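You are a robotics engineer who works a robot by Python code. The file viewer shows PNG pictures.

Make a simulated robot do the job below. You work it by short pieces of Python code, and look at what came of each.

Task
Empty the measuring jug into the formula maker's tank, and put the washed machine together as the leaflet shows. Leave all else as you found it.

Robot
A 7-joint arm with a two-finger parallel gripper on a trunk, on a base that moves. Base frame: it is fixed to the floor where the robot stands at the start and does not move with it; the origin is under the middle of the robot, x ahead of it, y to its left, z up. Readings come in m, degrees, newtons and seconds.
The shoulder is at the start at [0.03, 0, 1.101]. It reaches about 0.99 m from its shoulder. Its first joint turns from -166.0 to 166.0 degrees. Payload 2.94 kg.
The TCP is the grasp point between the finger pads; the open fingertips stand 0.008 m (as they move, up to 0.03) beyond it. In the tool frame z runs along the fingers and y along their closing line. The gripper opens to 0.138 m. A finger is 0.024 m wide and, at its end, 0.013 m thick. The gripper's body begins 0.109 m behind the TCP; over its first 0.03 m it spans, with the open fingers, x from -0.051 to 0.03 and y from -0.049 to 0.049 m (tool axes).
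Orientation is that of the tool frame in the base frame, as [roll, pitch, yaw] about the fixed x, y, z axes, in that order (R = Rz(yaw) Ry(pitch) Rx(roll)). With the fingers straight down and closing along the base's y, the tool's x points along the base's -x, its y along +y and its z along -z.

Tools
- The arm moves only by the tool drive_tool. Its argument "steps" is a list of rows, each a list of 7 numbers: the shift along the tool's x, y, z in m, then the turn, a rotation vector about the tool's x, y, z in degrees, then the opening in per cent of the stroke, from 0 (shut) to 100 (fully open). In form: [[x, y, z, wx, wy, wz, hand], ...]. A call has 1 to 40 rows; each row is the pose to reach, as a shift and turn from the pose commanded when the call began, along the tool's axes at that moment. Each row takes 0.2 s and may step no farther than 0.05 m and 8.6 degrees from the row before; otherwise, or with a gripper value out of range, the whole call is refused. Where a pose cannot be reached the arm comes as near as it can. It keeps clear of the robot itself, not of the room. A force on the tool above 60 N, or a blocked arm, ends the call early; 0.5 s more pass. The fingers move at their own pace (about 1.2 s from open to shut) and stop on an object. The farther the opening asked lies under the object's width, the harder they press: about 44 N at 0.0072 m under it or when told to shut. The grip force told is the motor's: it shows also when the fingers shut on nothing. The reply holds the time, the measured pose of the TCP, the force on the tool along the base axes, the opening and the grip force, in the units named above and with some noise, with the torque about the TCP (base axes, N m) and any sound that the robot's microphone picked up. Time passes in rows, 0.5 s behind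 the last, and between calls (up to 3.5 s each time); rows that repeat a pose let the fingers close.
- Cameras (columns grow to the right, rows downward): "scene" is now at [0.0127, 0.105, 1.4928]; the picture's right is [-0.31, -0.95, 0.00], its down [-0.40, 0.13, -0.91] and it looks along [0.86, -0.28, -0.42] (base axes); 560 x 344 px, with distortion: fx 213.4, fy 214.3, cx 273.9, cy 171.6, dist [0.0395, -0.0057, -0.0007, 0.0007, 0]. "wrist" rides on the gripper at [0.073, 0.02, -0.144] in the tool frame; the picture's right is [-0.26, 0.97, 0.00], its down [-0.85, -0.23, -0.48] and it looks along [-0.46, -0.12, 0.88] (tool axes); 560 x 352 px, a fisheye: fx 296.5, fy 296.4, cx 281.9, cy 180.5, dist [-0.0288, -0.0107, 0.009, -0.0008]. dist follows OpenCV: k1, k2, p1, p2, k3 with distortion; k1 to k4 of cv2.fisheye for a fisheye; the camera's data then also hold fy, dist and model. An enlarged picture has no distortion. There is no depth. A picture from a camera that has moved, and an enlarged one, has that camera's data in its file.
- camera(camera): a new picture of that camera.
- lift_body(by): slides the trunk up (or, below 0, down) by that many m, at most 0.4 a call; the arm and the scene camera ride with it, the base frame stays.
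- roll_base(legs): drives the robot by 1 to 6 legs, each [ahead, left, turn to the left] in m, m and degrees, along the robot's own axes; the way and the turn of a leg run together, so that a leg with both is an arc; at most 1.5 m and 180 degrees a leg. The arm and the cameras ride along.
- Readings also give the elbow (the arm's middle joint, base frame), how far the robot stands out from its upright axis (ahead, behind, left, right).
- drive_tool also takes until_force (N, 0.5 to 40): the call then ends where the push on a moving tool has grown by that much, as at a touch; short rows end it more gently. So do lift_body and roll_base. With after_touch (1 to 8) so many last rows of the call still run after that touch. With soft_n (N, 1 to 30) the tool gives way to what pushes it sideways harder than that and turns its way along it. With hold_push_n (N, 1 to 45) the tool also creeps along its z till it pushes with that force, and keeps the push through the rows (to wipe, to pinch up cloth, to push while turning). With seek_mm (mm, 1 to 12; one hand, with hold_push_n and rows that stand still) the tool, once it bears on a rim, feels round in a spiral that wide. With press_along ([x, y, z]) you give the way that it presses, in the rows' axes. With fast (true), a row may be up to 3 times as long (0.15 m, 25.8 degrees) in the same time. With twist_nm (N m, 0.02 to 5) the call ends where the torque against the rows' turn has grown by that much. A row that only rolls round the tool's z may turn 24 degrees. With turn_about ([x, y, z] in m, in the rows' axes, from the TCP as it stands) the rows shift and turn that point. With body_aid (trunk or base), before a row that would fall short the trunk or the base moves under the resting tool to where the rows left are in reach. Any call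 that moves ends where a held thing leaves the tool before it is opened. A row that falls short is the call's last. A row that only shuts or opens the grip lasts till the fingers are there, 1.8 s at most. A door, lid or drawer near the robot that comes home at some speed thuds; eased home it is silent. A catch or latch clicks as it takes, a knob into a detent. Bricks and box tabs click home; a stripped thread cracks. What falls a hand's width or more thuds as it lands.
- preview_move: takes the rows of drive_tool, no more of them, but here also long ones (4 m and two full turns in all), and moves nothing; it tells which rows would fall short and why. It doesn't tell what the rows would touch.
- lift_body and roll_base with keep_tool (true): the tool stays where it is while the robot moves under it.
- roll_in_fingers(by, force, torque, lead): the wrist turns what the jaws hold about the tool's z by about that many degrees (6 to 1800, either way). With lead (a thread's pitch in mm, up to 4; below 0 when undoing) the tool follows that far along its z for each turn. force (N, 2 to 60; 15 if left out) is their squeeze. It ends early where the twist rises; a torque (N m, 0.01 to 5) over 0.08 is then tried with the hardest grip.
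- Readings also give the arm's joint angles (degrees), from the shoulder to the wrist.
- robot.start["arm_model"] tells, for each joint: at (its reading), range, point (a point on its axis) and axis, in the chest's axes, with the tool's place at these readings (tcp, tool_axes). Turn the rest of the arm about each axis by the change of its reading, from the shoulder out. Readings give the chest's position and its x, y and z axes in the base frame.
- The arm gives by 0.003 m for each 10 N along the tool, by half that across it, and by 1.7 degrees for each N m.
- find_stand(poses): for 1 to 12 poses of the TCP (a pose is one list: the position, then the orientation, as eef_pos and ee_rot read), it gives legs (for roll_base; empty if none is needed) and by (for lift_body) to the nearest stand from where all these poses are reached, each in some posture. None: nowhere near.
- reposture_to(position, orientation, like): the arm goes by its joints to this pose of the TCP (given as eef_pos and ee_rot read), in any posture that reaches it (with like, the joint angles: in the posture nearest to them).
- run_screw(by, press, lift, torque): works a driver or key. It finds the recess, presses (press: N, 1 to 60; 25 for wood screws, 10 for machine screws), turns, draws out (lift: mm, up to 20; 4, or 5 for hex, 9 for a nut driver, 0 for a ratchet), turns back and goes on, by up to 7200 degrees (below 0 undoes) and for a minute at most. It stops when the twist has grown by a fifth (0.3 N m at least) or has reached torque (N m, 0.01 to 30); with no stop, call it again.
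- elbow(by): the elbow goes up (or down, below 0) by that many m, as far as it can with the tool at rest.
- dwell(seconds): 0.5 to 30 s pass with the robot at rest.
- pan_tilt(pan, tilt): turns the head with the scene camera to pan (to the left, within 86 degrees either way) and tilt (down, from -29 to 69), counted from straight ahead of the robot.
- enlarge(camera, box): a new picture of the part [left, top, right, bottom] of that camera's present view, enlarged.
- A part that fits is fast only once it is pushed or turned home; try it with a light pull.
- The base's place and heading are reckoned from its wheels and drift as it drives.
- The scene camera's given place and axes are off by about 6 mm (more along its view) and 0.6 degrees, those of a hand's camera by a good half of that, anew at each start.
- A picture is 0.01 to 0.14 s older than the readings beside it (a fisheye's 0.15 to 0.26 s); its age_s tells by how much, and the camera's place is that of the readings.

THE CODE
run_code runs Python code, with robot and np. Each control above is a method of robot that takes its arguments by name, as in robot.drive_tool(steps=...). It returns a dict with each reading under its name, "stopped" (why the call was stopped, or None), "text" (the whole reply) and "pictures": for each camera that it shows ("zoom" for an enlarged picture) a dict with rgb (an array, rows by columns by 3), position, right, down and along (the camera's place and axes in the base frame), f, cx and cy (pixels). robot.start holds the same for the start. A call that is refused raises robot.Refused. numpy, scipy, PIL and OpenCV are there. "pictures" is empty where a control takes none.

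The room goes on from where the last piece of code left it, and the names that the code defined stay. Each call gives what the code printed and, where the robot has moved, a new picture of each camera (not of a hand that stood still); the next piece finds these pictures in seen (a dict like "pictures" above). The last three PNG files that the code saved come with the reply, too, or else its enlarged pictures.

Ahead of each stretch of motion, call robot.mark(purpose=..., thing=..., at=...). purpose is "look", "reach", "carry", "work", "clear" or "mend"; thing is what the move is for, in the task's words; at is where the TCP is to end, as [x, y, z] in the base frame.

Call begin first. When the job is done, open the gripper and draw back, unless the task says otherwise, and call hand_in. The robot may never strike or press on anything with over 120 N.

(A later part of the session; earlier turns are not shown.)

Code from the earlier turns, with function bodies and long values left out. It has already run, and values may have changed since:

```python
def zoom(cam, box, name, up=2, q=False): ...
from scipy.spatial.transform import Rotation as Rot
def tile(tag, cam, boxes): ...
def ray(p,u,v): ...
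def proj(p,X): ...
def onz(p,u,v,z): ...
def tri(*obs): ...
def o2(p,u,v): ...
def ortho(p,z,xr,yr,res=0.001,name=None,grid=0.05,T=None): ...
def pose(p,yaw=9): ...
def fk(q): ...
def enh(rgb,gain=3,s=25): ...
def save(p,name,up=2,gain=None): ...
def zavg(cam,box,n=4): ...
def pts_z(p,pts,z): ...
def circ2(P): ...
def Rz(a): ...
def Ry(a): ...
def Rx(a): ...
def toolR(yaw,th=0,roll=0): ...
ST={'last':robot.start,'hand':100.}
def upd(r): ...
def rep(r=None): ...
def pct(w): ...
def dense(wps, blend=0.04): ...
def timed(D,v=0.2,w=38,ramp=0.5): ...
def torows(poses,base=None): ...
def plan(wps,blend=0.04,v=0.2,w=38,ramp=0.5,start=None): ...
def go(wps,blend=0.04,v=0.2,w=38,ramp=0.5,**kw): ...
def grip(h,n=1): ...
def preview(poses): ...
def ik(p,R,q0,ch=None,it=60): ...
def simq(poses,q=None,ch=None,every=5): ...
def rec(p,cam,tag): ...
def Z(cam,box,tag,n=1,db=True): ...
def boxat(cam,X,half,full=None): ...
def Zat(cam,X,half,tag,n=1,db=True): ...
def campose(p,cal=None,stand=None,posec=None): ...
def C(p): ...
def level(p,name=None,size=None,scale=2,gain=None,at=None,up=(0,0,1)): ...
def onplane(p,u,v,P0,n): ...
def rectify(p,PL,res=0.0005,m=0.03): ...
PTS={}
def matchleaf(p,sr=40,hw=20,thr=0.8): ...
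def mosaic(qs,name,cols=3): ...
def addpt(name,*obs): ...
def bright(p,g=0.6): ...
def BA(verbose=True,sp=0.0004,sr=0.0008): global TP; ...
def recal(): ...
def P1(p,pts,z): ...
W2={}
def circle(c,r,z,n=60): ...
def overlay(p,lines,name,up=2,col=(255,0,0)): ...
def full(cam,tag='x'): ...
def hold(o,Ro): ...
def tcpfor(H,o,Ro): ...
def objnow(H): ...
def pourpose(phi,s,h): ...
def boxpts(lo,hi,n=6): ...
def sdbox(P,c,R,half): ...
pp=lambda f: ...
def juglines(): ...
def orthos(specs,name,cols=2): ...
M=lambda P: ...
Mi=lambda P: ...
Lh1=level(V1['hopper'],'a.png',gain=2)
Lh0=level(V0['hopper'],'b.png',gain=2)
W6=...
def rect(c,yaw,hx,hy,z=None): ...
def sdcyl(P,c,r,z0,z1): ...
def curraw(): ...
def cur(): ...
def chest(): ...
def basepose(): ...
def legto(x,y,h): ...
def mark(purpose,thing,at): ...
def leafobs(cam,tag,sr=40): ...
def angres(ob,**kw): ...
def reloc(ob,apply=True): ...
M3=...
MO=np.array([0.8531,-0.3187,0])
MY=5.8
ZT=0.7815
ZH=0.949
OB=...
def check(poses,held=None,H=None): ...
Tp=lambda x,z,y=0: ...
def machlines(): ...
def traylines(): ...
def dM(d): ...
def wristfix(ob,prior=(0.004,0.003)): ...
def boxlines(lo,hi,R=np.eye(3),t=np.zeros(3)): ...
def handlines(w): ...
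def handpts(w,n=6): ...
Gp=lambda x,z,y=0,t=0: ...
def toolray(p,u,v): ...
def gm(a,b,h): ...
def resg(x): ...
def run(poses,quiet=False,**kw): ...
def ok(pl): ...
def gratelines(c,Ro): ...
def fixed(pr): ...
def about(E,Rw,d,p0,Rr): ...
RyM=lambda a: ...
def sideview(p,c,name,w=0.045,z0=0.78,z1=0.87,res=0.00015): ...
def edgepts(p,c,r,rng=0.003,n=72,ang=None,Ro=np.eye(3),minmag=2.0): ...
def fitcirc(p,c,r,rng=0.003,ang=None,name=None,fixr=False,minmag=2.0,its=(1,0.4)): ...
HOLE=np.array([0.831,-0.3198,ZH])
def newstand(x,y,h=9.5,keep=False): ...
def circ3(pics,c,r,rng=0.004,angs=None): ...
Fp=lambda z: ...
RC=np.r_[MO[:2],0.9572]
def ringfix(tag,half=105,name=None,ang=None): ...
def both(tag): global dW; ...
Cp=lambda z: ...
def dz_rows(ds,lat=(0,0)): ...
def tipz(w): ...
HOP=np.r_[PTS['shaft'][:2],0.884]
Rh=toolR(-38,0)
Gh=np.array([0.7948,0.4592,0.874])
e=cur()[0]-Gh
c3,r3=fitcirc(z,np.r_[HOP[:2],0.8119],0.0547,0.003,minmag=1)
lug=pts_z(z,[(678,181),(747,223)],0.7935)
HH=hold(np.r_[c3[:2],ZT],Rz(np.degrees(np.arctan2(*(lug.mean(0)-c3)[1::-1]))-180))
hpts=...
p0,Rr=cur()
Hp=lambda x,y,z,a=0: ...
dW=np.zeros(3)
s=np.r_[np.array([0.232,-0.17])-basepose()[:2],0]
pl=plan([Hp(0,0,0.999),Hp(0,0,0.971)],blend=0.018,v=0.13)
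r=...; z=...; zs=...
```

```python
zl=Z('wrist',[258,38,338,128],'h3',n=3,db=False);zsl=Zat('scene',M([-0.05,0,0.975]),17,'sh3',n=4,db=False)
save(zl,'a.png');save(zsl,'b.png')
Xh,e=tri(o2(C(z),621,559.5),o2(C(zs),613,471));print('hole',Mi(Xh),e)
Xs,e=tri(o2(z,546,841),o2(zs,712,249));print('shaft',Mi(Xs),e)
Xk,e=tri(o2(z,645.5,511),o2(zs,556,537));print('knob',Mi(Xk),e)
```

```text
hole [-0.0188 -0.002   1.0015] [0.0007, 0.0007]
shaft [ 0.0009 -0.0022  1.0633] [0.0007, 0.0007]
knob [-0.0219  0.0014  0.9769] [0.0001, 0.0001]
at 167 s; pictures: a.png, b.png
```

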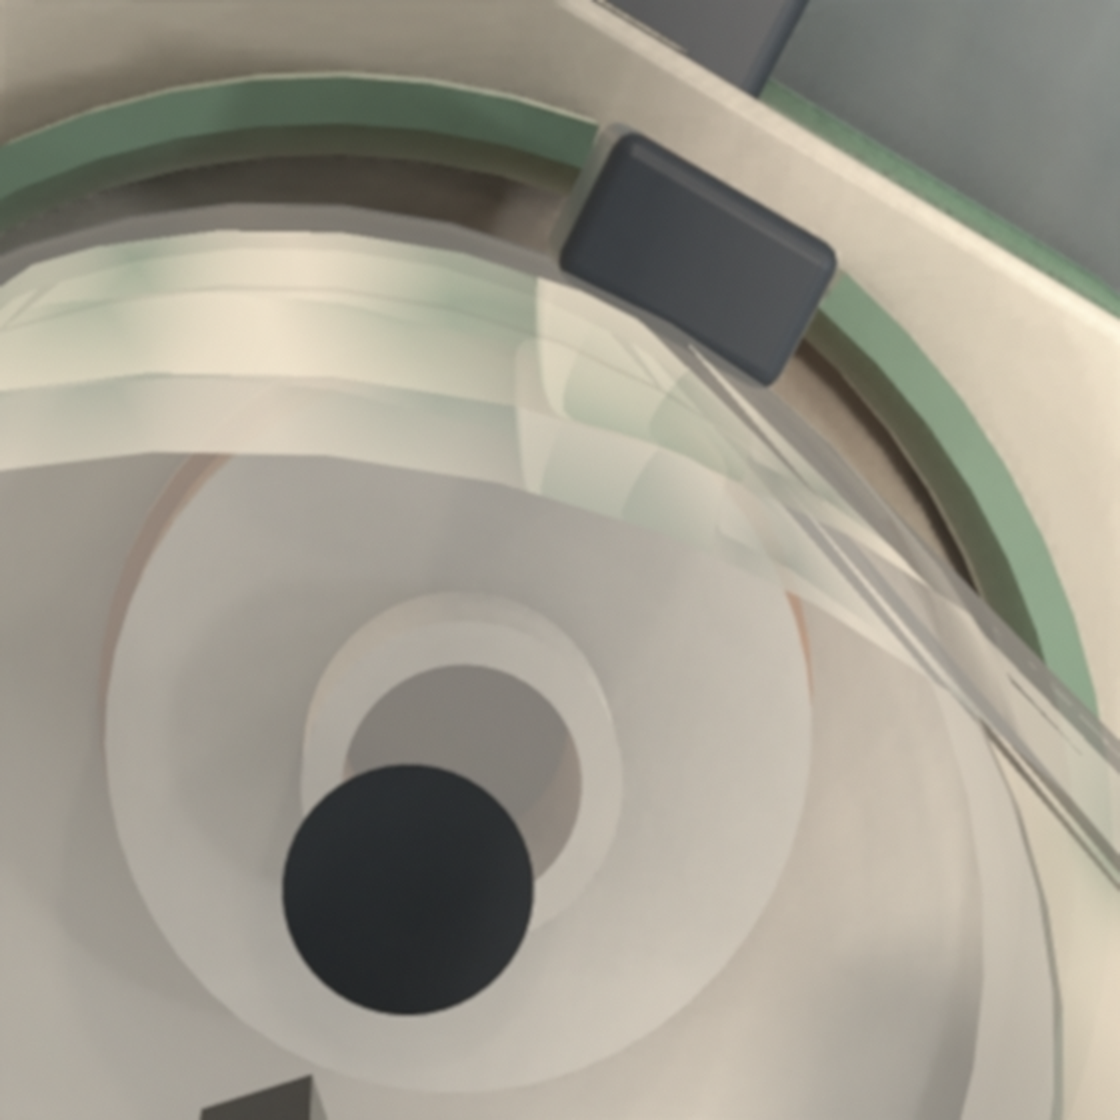

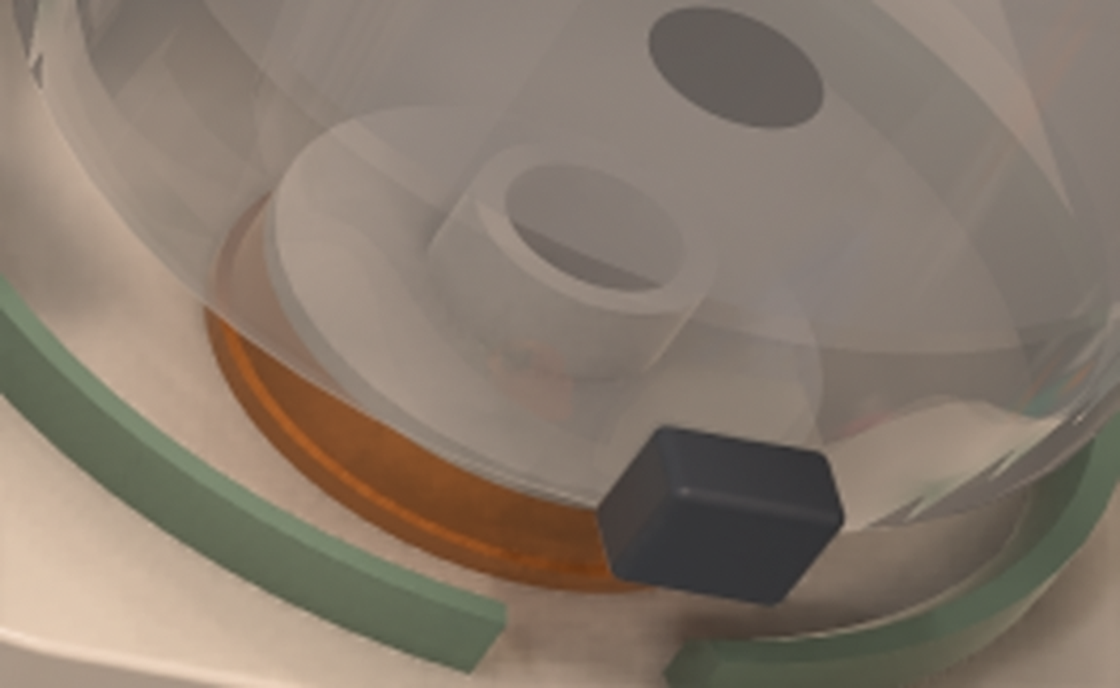

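```python
C(zl);C(zsl)
LG=np.array([Mi(tri(o2(zl,*a),o2(zsl,*b))[0]) for a,b in (((770,388),(662,424)),((838,264),(682,492)),((624,140),(847,520)),((558,265),(826,450)))]);print(LG)
nl=Mi(onz(*o2(zsl,506,622),0.9575));nr=Mi(onz(*o2(zl,598,126),0.9575));print(nl,nr)
lugy=LG[:,1].mean();yerr=np.degrees(np.arctan2(-(lugy+0.002),0.063));print('lug y',lugy,'yaw err',yerr)
p0,Rr=cur();E=M([0.0012,-0.002,0.971])-dW
cor=-np.clip(yerr+np.degrees(np.arctan2(0.001-0.0008,0.063)),-2,2)
mark('work','powder container',p0+[0,0,-0.022])
r=go([about(E,Rz(cor),dM([-0.0015,0.0028,-0.005]),p0,Rr),about(E,Rz(cor),dM([-0.0015,0.0028,-0.032]),p0,Rr)],blend=0.002,v=0.016,ramp=0.3,until_force=12)
print(Rz(-MY)@(cur()[0]-p0)*1000)
zl=Z('wrist',[258,38,338,128],'h4',n=3,db=False);zsl=Zat('scene',M([-0.05,0,0.965]),20,'sh3',n=4,db=False)
save(zl,'a.png');save(zsl,'b.png')
```

```text
[[-0.0564  0.0057  0.9847]
 [-0.0651  0.0056  0.9845]
 [-0.0648 -0.0106  0.9841]
 [-0.0561 -0.0105  0.9845]]
[-0.0638  0.0105  0.9575] [-0.0639 -0.0099  0.9575]
lug y -0.0024566821598932895 yaw err 0.4153254292380655
clock 169.2 | stopped stopped in row 8: the force on the tool changed by as much as was asked; the commanded pose now lies on the row's line, as far along as the tool got | eef_pos [0.8497, -0.3121, 1.0547] | ee_rot [-180.0, 0.3, -131.7] | contact_force [-0.2, 0.8, -1.1] | wrist_torque [-0.01, -0.02, -0.02] | opening 0.1155 | finger_force 43.0 | joint angles [-123.2, -69.0, -102.3, 69.1, -65.8, 86.4, -30.1] | elbow [0.5056, -0.3916, 1.3317] | robot x, y, heading [0.2233, -0.1668, 8.9] | chest position [0.2268, -0.1679, 1.2104]
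    joints allow a turn about the tool's z of [220.0, -140.0]
    stopped in row 8 the force on the tool changed by as much as was asked; the commanded pose now lies on the row's line, as far along as the tool got
[ -1.579    4.2798 -12.1   ]
at 169 s; pictures: scene, wrist, a.png, b.png
```

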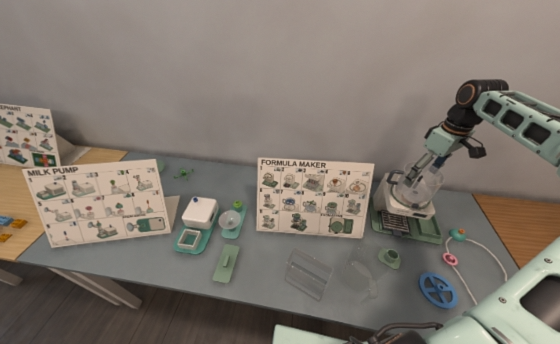

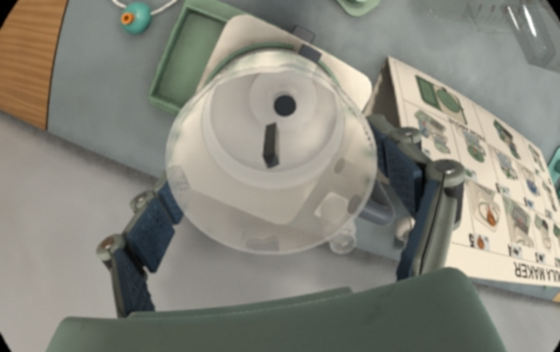

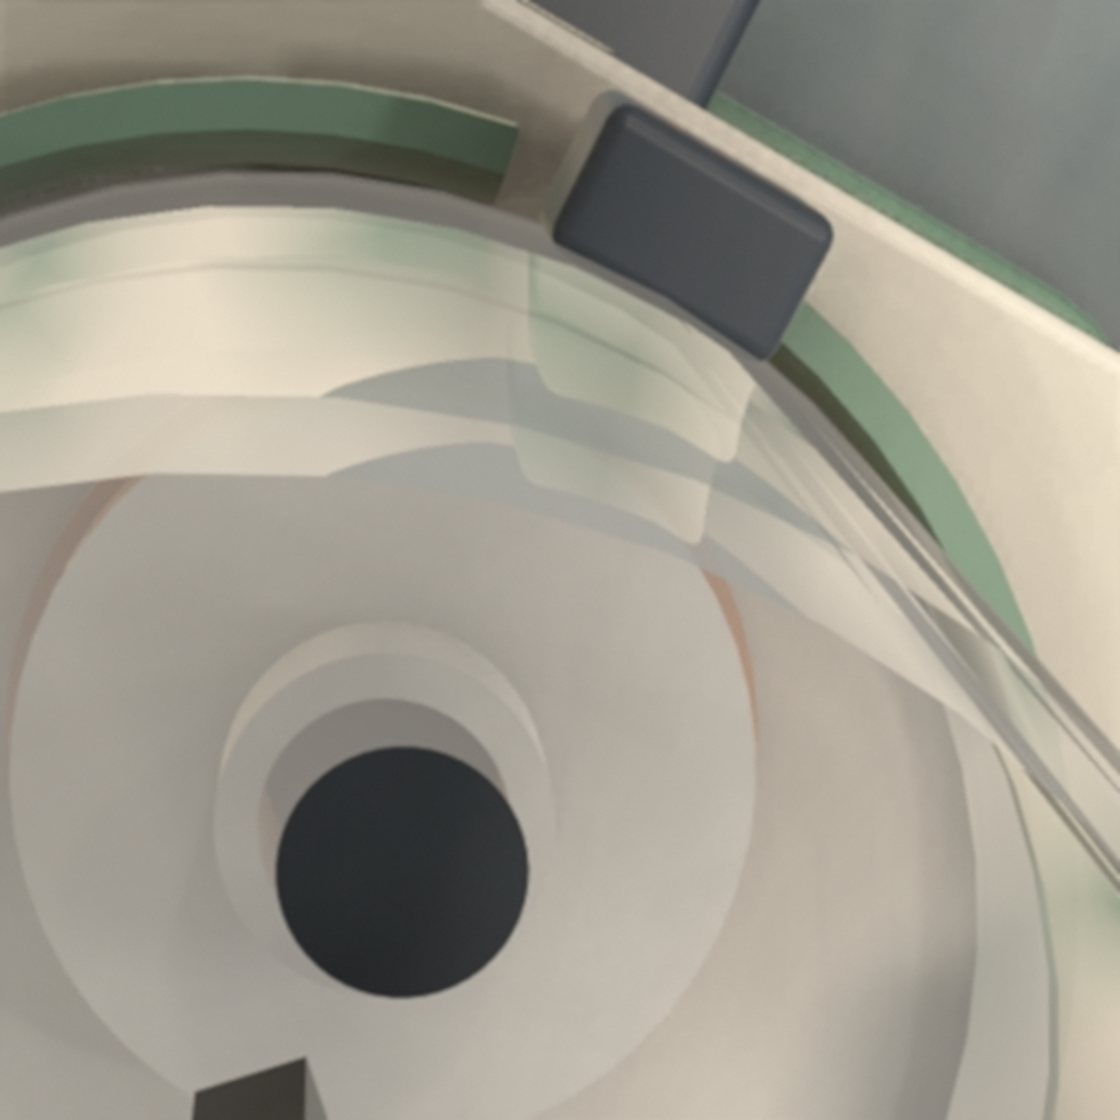

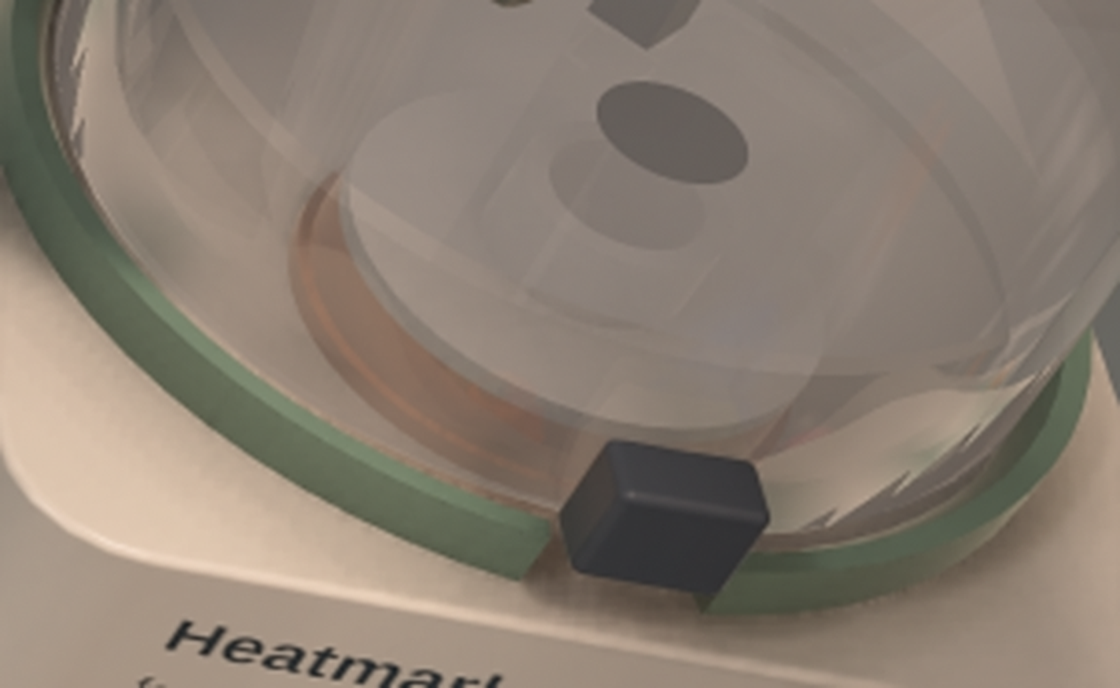

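```python
ob=leafobs('wrist','h4');dW=wristfix(ob);C(zl);C(zsl)
LG=np.array([Mi(tri(o2(zl,*a),o2(zsl,*b))[0]) for a,b in (((764,362),(611,439)),((834,238),(627,497)),((618,112),(772,520)),((551,238),(755,461)))]);print(LG)
nl=Mi(onz(*o2(zsl,551,535),0.9575));nr=Mi(onz(*o2(zl,519,127),0.9575));print(nl,nr)
Xh,e=tri(o2(zl,402,871),o2(zsl,672,132));print('hole',Mi(Xh),e)
Xk,e=tri(o2(zl,385,823),o2(zsl,627,194));print('knob',Mi(Xk),e)
z=Z('wrist',[150,20,400,290],'h4',n=3,db=False);zs=Zat('scene',M([0,0,1.02]),42,'sh3',n=3,db=False)
save(z,'a.png');save(zs,'b.png')
```

```text
n 99 cam [ 0.4  0.3 -0.6] [-0.01  0.08  0.01] true-minus-read at tcp mm [ 0.2  0.3 -0.7] rms 0.33
[[-0.0599  0.0098  0.9733]
 [-0.0686  0.0098  0.9733]
 [-0.0685 -0.0063  0.9735]
 [-0.0598 -0.0064  0.9737]]
[-0.0633  0.0101  0.9575] [-0.0641 -0.01    0.9575]
hole [-0.0222  0.0021  0.9896] [0.0005, 0.0005]
knob [-0.0216  0.0014  0.9766] [0.0001, 0.0001]
at 169 s; pictures: a.png, b.png
```

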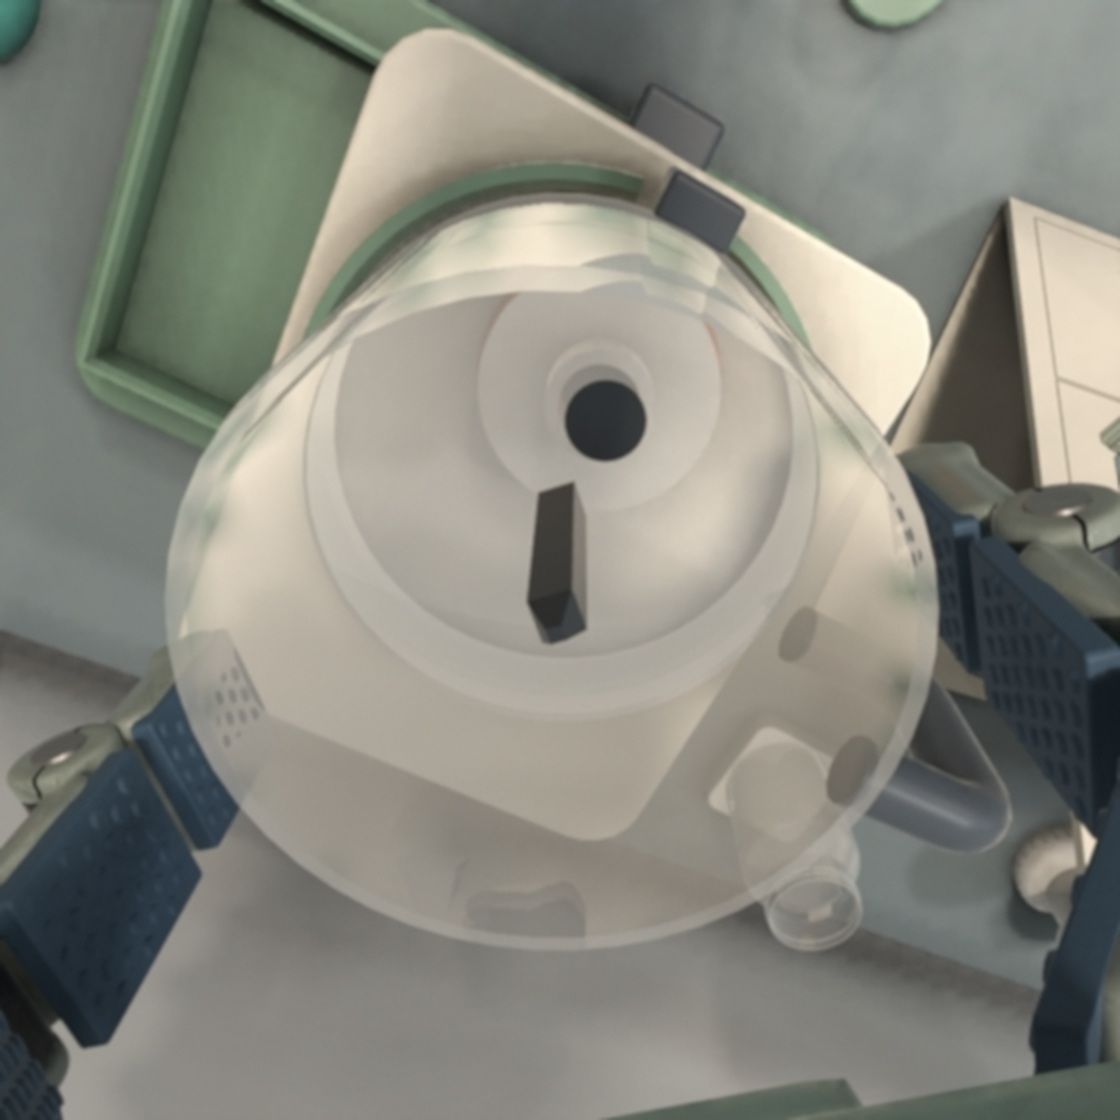

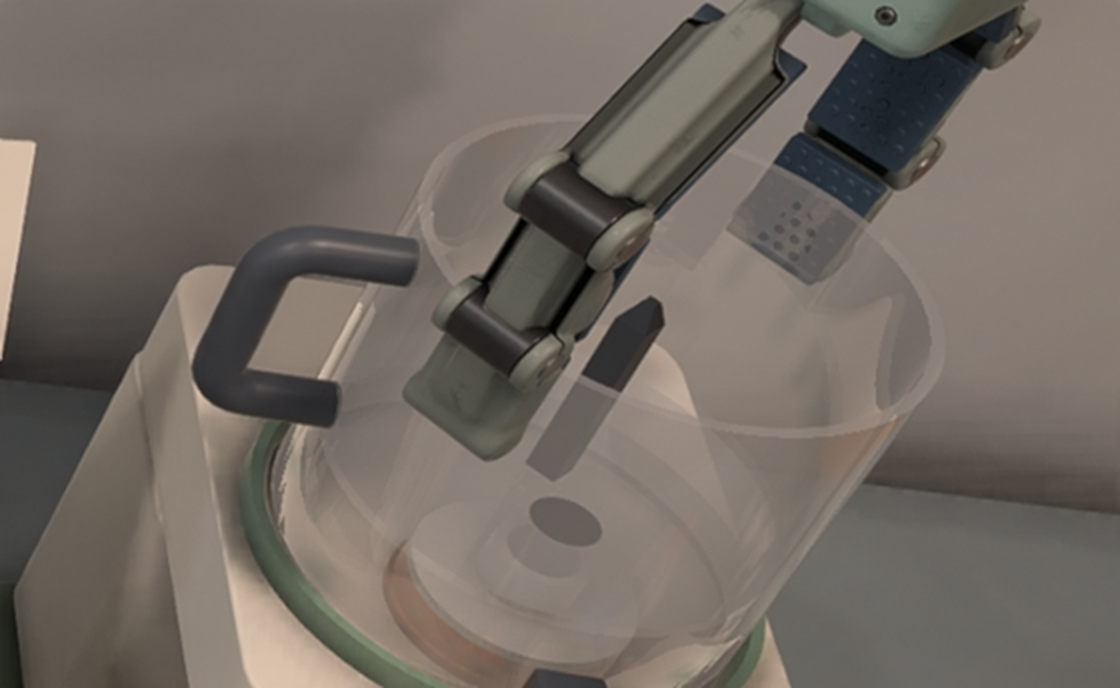

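```python
Xs,e=tri(o2(C(z),551,632),o2(C(zs),657,299));print('shaft',Mi(Xs),e)
fl=Mi(Xh)+[0.02,0,0];ax=Mi(Xs)-fl;ax/=np.linalg.norm(ax);print(ax)
Rw=Rot.from_rotvec(np.cross(dM(ax),[0,0,1])*0.8).as_matrix()
bot=fl-0.03*ax;print(bot)
p0,Rr=cur();E=M(bot)-dW
d=np.array([-0.0006-bot[0],0.0003-bot[1]])
r=go([about(E,Rw,dM([*d,0.001]),p0,Rr),about(E,Rw,dM([*d,-0.021]),p0,Rr)],blend=0.001,v=0.014,ramp=0.3,until_force=14)
print(Rz(-MY)@(cur()[0]-p0)*1000)
zl=Z('wrist',[258,38,338,128],'h5',n=3,db=False);zsl=Zat('scene',M([-0.05,0,0.965]),20,'sh3',n=4,db=False)
save(zl,'a.png');save(zsl,'b.png')
```

```text
shaft [-0.0009  0.0024  1.0504] [0.0002, 0.0002]
[0.0208 0.0047 0.9998]
[-0.0028  0.002   0.9596]
clock 171.5 | stopped stopped in row 9: the force on the tool changed by as much as was asked; the commanded pose now lies on the row's line, as far along as the tool got | eef_pos [0.8504, -0.3137, 1.0472] | ee_rot [-179.9, 1.8, -131.9] | contact_force [-1.8, 0.1, 2.8] | wrist_torque [0.19, 0.14, -0.06] | opening 0.1155 | finger_force 43.3 | joint angles [-122.0, -69.6, -102.1, 70.3, -65.9, 84.6, -30.1] | elbow [0.5025, -0.398, 1.3296] | robot x, y, heading [0.2233, -0.1667, 8.9] | chest position [0.2264, -0.1678, 1.2104]
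    joints allow a turn about the tool's z of [220.0, -140.0]
    stopped in row 9 the force on the tool changed by as much as was asked; the commanded pose now lies on the row's line, as far along as the tool got
[ 0.5361 -1.6621 -7.5   ]
at 171 s; pictures: scene, wrist, a.png, b.png
```

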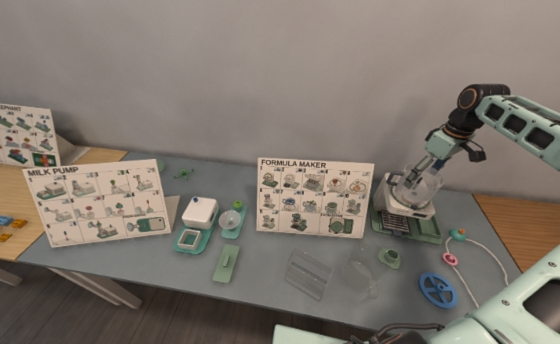

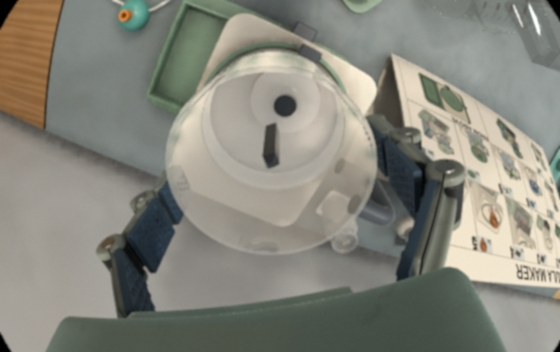

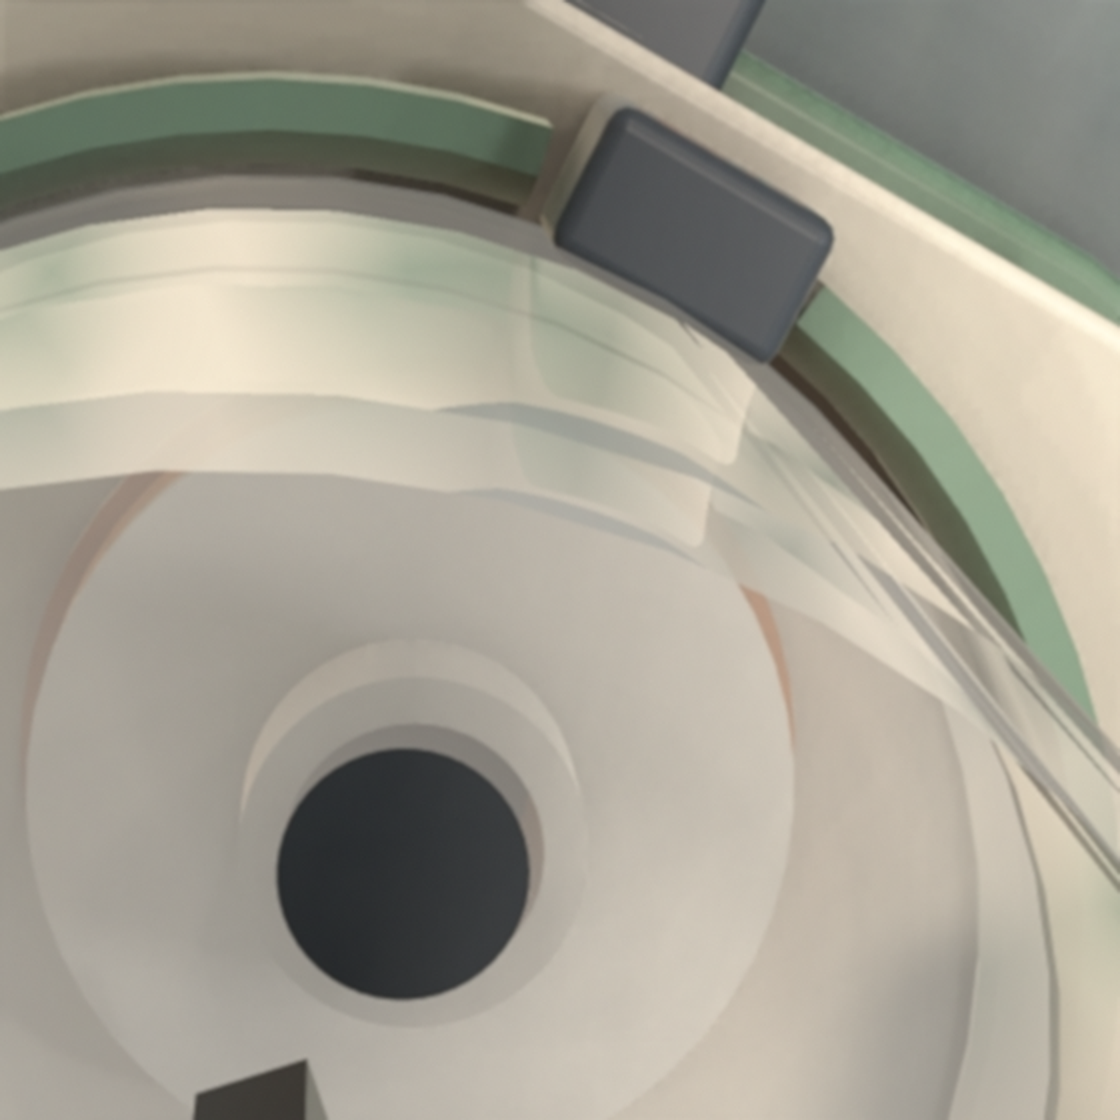

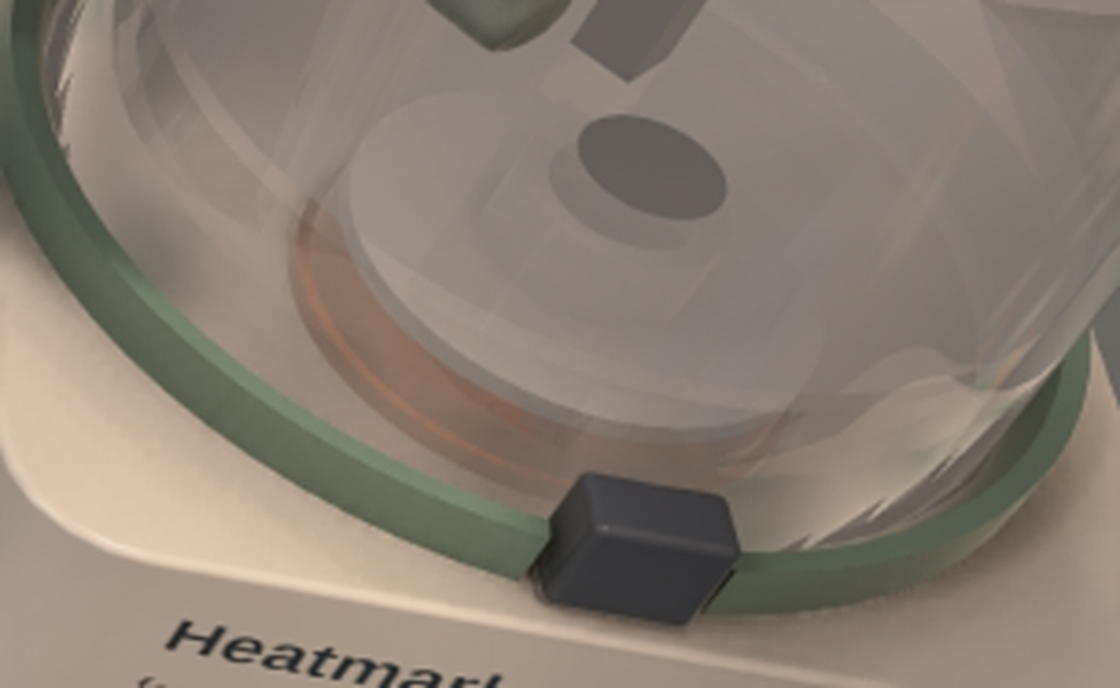

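```python
ob=leafobs('wrist','h5');dW=wristfix(ob);C(zl);C(zsl)
LG=np.array([Mi(tri(o2(zl,*a),o2(zsl,*b))[0]) for a,b in (((765,364),(585,471)),((835,240),(601,530)),((622,115),(743,553)),((553,242),(726,495)))]);print(LG)
Xh,e=tri(o2(zl,403,873.5),o2(zsl,652,166));print('hole',Mi(Xh),e)
Xk,e=tri(o2(zl,415,852),o2(zsl,627,194));print('knob',Mi(Xk),e)
z=Z('wrist',[150,20,400,290],'h5',n=3,db=False);zs=Zat('scene',M([0,0,1.01]),42,'sh3',n=3,db=False)
save(z,'a.png');save(zs,'b.png')
```

```text
n 99 cam [ 0.2  0.2 -0.4] [-0.03 -0.09 -0.  ] true-minus-read at tcp mm [ 0.4  0.1 -0.3] rms 0.33
[[-0.0586  0.0087  0.9651]
 [-0.0673  0.0087  0.9649]
 [-0.0673 -0.0073  0.9652]
 [-0.0585 -0.0074  0.9651]]
hole [-0.0212  0.0007  0.9819] [0.0001, 0.0001]
knob [-0.0216  0.0015  0.9767] [0.0001, 0.0001]
at 171 s; pictures: a.png, b.png
```

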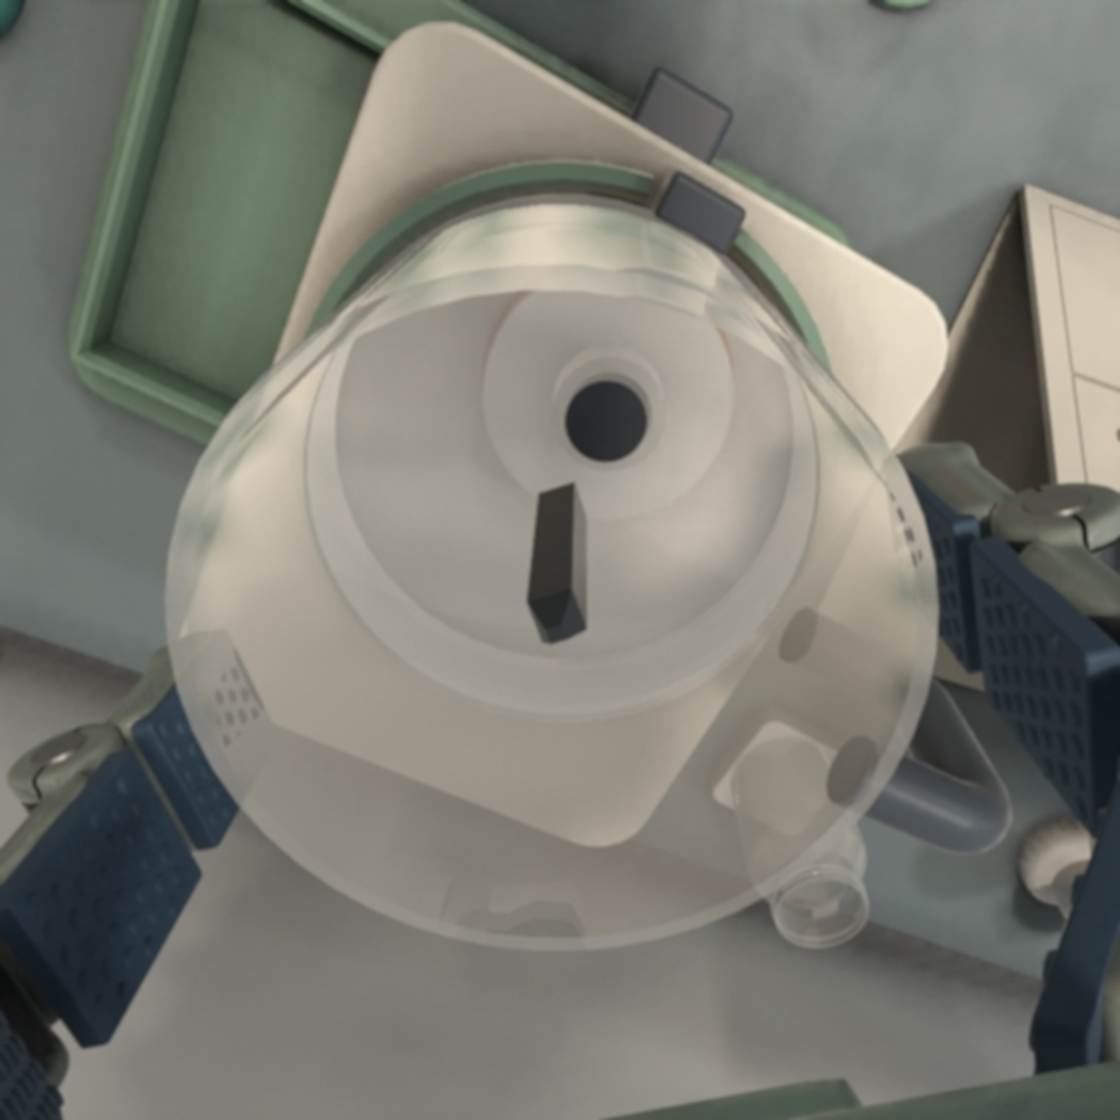

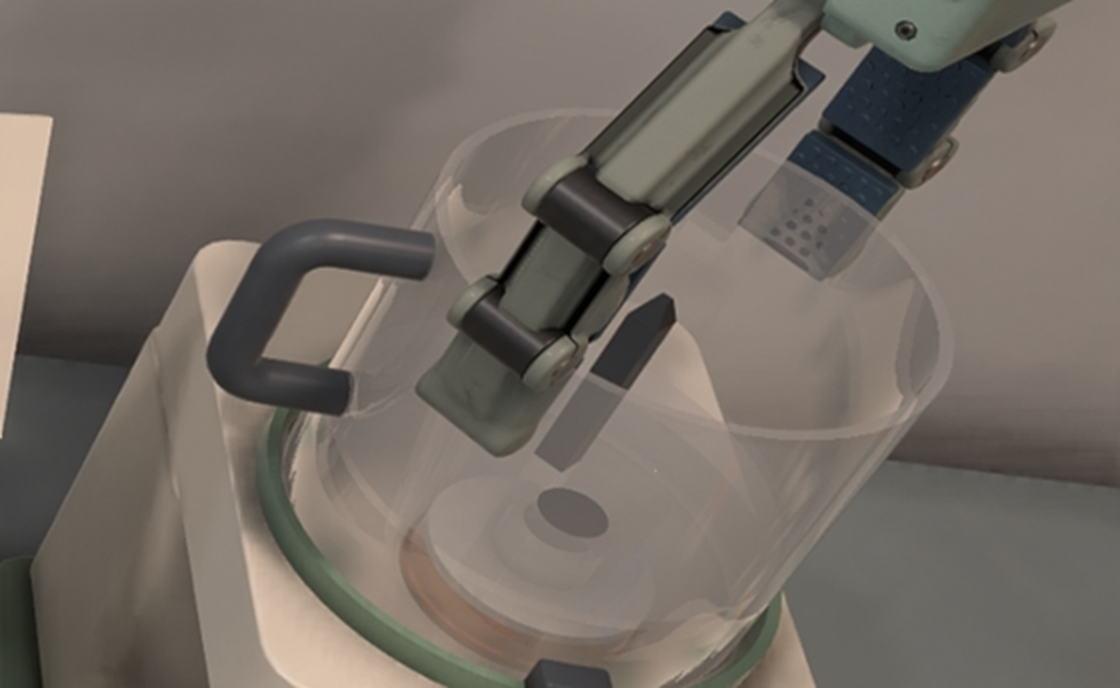

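```python
Xs,e=tri(o2(C(z),551,633),o2(C(zs),669,295));print('shaft',Mi(Xs),e)
for p,uv in ((M3[1],(1048,543)),(Lh1,(535,663)),(Lh0,(542,676))):
    C(p);o,d=ray(p,*uv);c=PTS['shaft'][:2];b=(o[:2]-c)@d[:2];a=d[:2]@d[:2];t=(-b-np.sqrt(b*b-a*((o[:2]-c)@(o[:2]-c)-0.0578**2)))/a
    print('bottom z',(o+t*d)[2],'floor above bottom',PTS['hophole'][2]-(o+t*d)[2])
print('lug bottom',Mi(onplane(*o2(zsl,620,615),M([-0.0673,0,0]),dM([1,0,0]))),'ring foot',Mi(onplane(*o2(zsl,520,581),M([-0.0635,0,0]),dM([1,0,0]))))
```

```text
shaft [-0.0011  0.0001  1.0431] [0.0001, 0.0001]
bottom z 0.7807953836770996 floor above bottom 0.031071615759409754
bottom z 0.7802907977904029 floor above bottom 0.03157620164610642
bottom z 0.7799755493960692 floor above bottom 0.03189145004044014
lug bottom [-0.0673 -0.0002  0.9497] ring foot [-0.0635  0.01    0.9483]
at 171 s; pictures: none, as the robot has not moved
```

```python
p0,Rr=cur();h=ST['hand']
r=go([(p0+[-0.0004,0,-0.014],)],v=0.016,ramp=0.2,until_force=22);print((cur()[0]-p0)*1000)
zsl2=Zat('scene',M([-0.05,0,0.965]),20,'sh3',n=4,db=False);save(zsl2,'a.png')
WH=PTS['wheelc'].copy()
orthos([(W6['wheel'],WH[2],(WH[0]-0.02,WH[0]+0.02),(WH[1]-0.02,WH[1]+0.02),0.00007,0.005,None),(W6['wheel'],0.7893,(WH[0]-0.06,WH[0]+0.06),(WH[1]-0.06,WH[1]+0.06),0.0002,0.01,None)],'b.png')
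_=sideview(W2['wheel'],WH,'c.png',0.06,0.76,0.825,0.00012)
```

```text
clock 173.4 | stopped stopped in row 6: the force on the tool changed by as much as was asked; the commanded pose now lies on the row's line, as far along as the tool got | eef_pos [0.8504, -0.3137, 1.0472] | ee_rot [-179.9, 1.7, -131.9] | contact_force [-2.3, -1.1, 2.5] | wrist_torque [0.16, 0.17, 0.01] | opening 0.1155 | finger_force 43.2 | joint angles [-122.0, -69.5, -102.3, 70.3, -65.8, 84.6, -30.1] | elbow [0.5033, -0.3978, 1.3291] | robot x, y, heading [0.2233, -0.1667, 8.9] | chest position [0.2253, -0.1665, 1.2111]
    joints allow a turn about the tool's z of [220.0, -140.0]
    stopped in row 6 the force on the tool changed by as much as was asked; the commanded pose now lies on the row's line, as far along as the tool got
[0. 0. 0.]
at 173 s; pictures: scene, wrist, a.png, b.png, c.png
```

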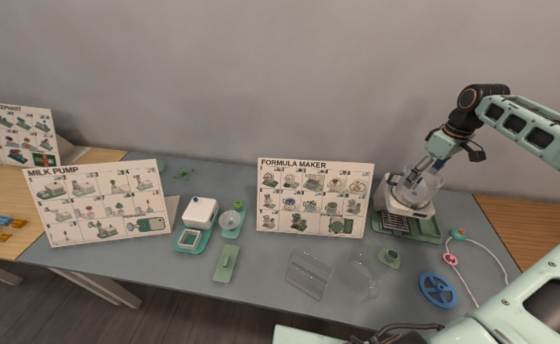

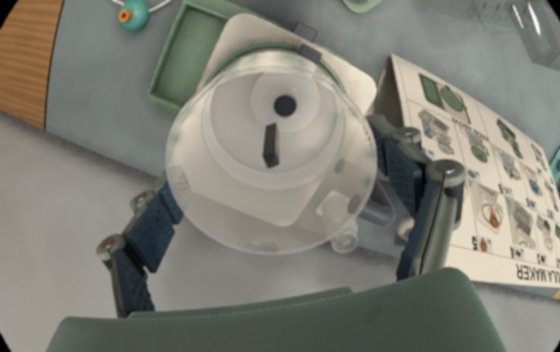

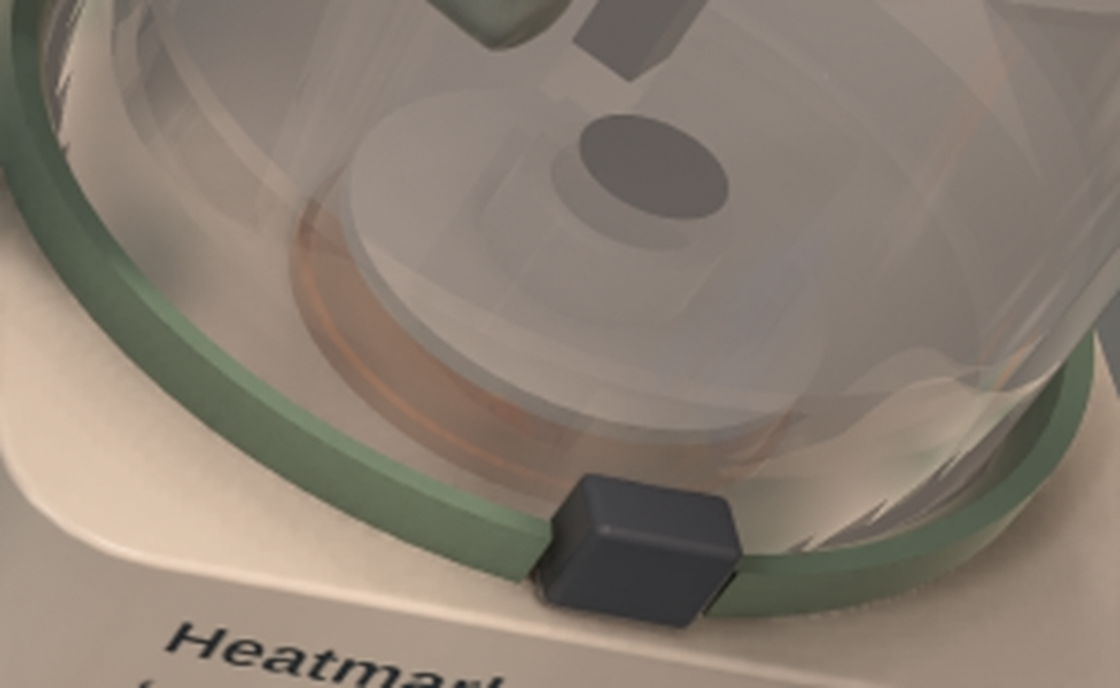

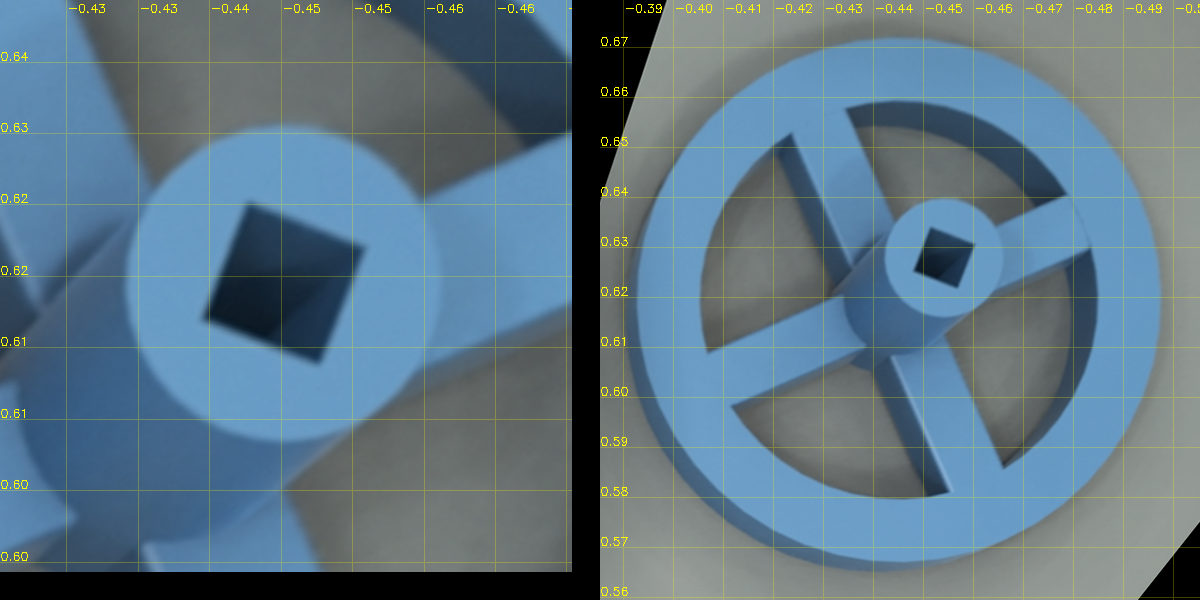

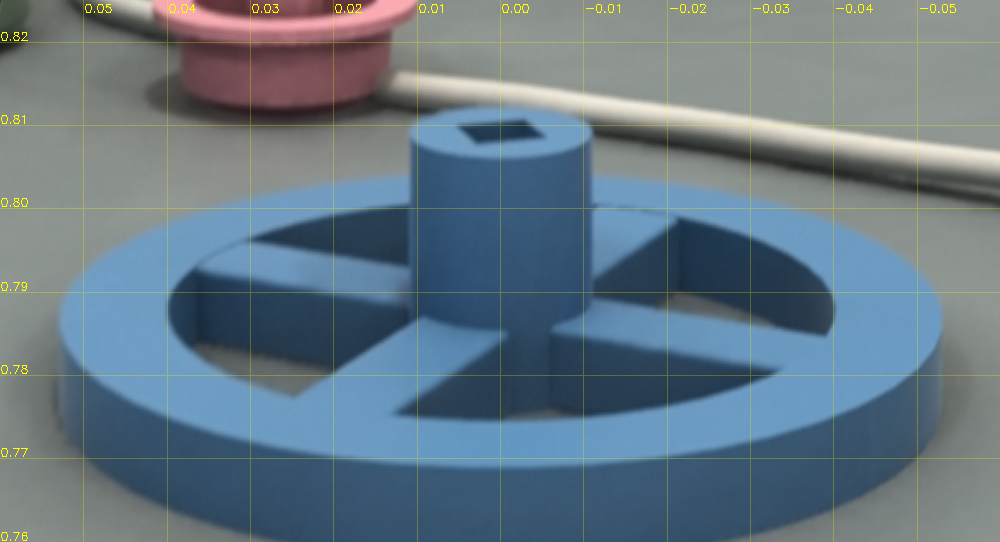

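```python
OB.pop('cover');OB['hopper']=lambda P:np.minimum(sdcyl(P,MO[:2],0.058,0.95,1.054),sdbox(P,M([0,0.072,1.02]),Rz(MY),[0.007,0.02,0.035]))
p0,Rr=cur()
mark('clear','powder container',p0+[0,0,0.05])
r=grip(pct(0.134))
Rw_=toolR(40,0);Gw=np.r_[WH[:2],0.7935+tipz(0.022)]
pl=plan([(p0+[0,0,0.075],toolR(48,0)),([0.67,-0.42,1.10],Rw_,pct(0.09)),(Gw+[0,0,0.15],Rw_,pct(0.04)),(Gw+[0,0,0.035],Rw_)],blend=[0.035,0.07,0.06],v=0.2)
check(pl)
mark('reach','blue wheel',Gw)
if ok(pl+[(Gw,Rw_,20)]):
    r=run(pl)
    both('w1_')
    z=Zat('wrist',WH-[0,0,0.018],88,'w1_',n=2,db=False)
    c1,_=fitcirc(z,WH,0.011,0.002);c2,_=fitcirc(z,np.r_[WH[:2],0.7893],0.0525,0.003,name='a.png');print(c1-WH,c2-WH)
    zs=Zat('scene',M([0,0,1.0]),42,'sw1_',n=3,db=False);save(zs,'b.png')
```

```text
clock 174.3 | stopped None | eef_pos [0.8504, -0.3138, 1.0472] | ee_rot [-179.9, 1.8, -131.9] | contact_force [0.2, -0.5, 0.5] | wrist_torque [-0.04, 0.02, 0.0] | opening 0.1341 | finger_force 0.0 | joint angles [-121.9, -69.5, -102.2, 70.4, -65.8, 84.5, -30.1] | elbow [0.5012, -0.3983, 1.3312] | robot x, y, heading [0.2233, -0.1667, 8.9] | chest position [0.2257, -0.1665, 1.2114]
    mean force [-0.39, -0.16, -0.4]
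    joints allow a turn about the tool's z of [220.0, -140.0]
16 rows {('hand', 'hopper'): (0.0073, 0)}
wrist dist 0.458..0.632 every row is in reach
clock 178.0 | stopped None | eef_pos [0.6191, -0.4421, 0.8608] | ee_rot [-179.3, -0.3, -140.1] | contact_force [-0.3, 0.4, 0.7] | wrist_torque [0.0, 0.0, 0.01] | opening 0.04 | finger_force 0.0 | joint angles [-88.1, -70.0, -119.0, 110.1, -79.6, 56.9, -21.0] | elbow [0.3282, -0.5017, 1.3178] | robot x, y, heading [0.2233, -0.1667, 8.9] | chest position [0.2257, -0.1665, 1.2108]
    joints allow a turn about the tool's z of [210.0, -150.0]
n 24 cam [ 0.7  0.8 -0.2] [0.09 0.03 0.01] true-minus-read at tcp mm [ 0.6  1.1 -0.2] rms 0.24
n 67 cam [-0.4 -0.9 -0.1] [ 0.06 -0.03  0.05] true-minus-read at tcp mm [ 0.3  0.1 -0.3] rms 0.33
circle [ 0.6201 -0.4442  0.809 ] r 0.0110 inl 49 / 50
circle [ 0.62   -0.4442  0.7893] r 0.0523 inl 53 / 58
[0.0008 0.0012 0.    ] [ 0.0007  0.0012 -0.0197]
at 178 s; pictures: scene, wrist, a.png, b.png
```

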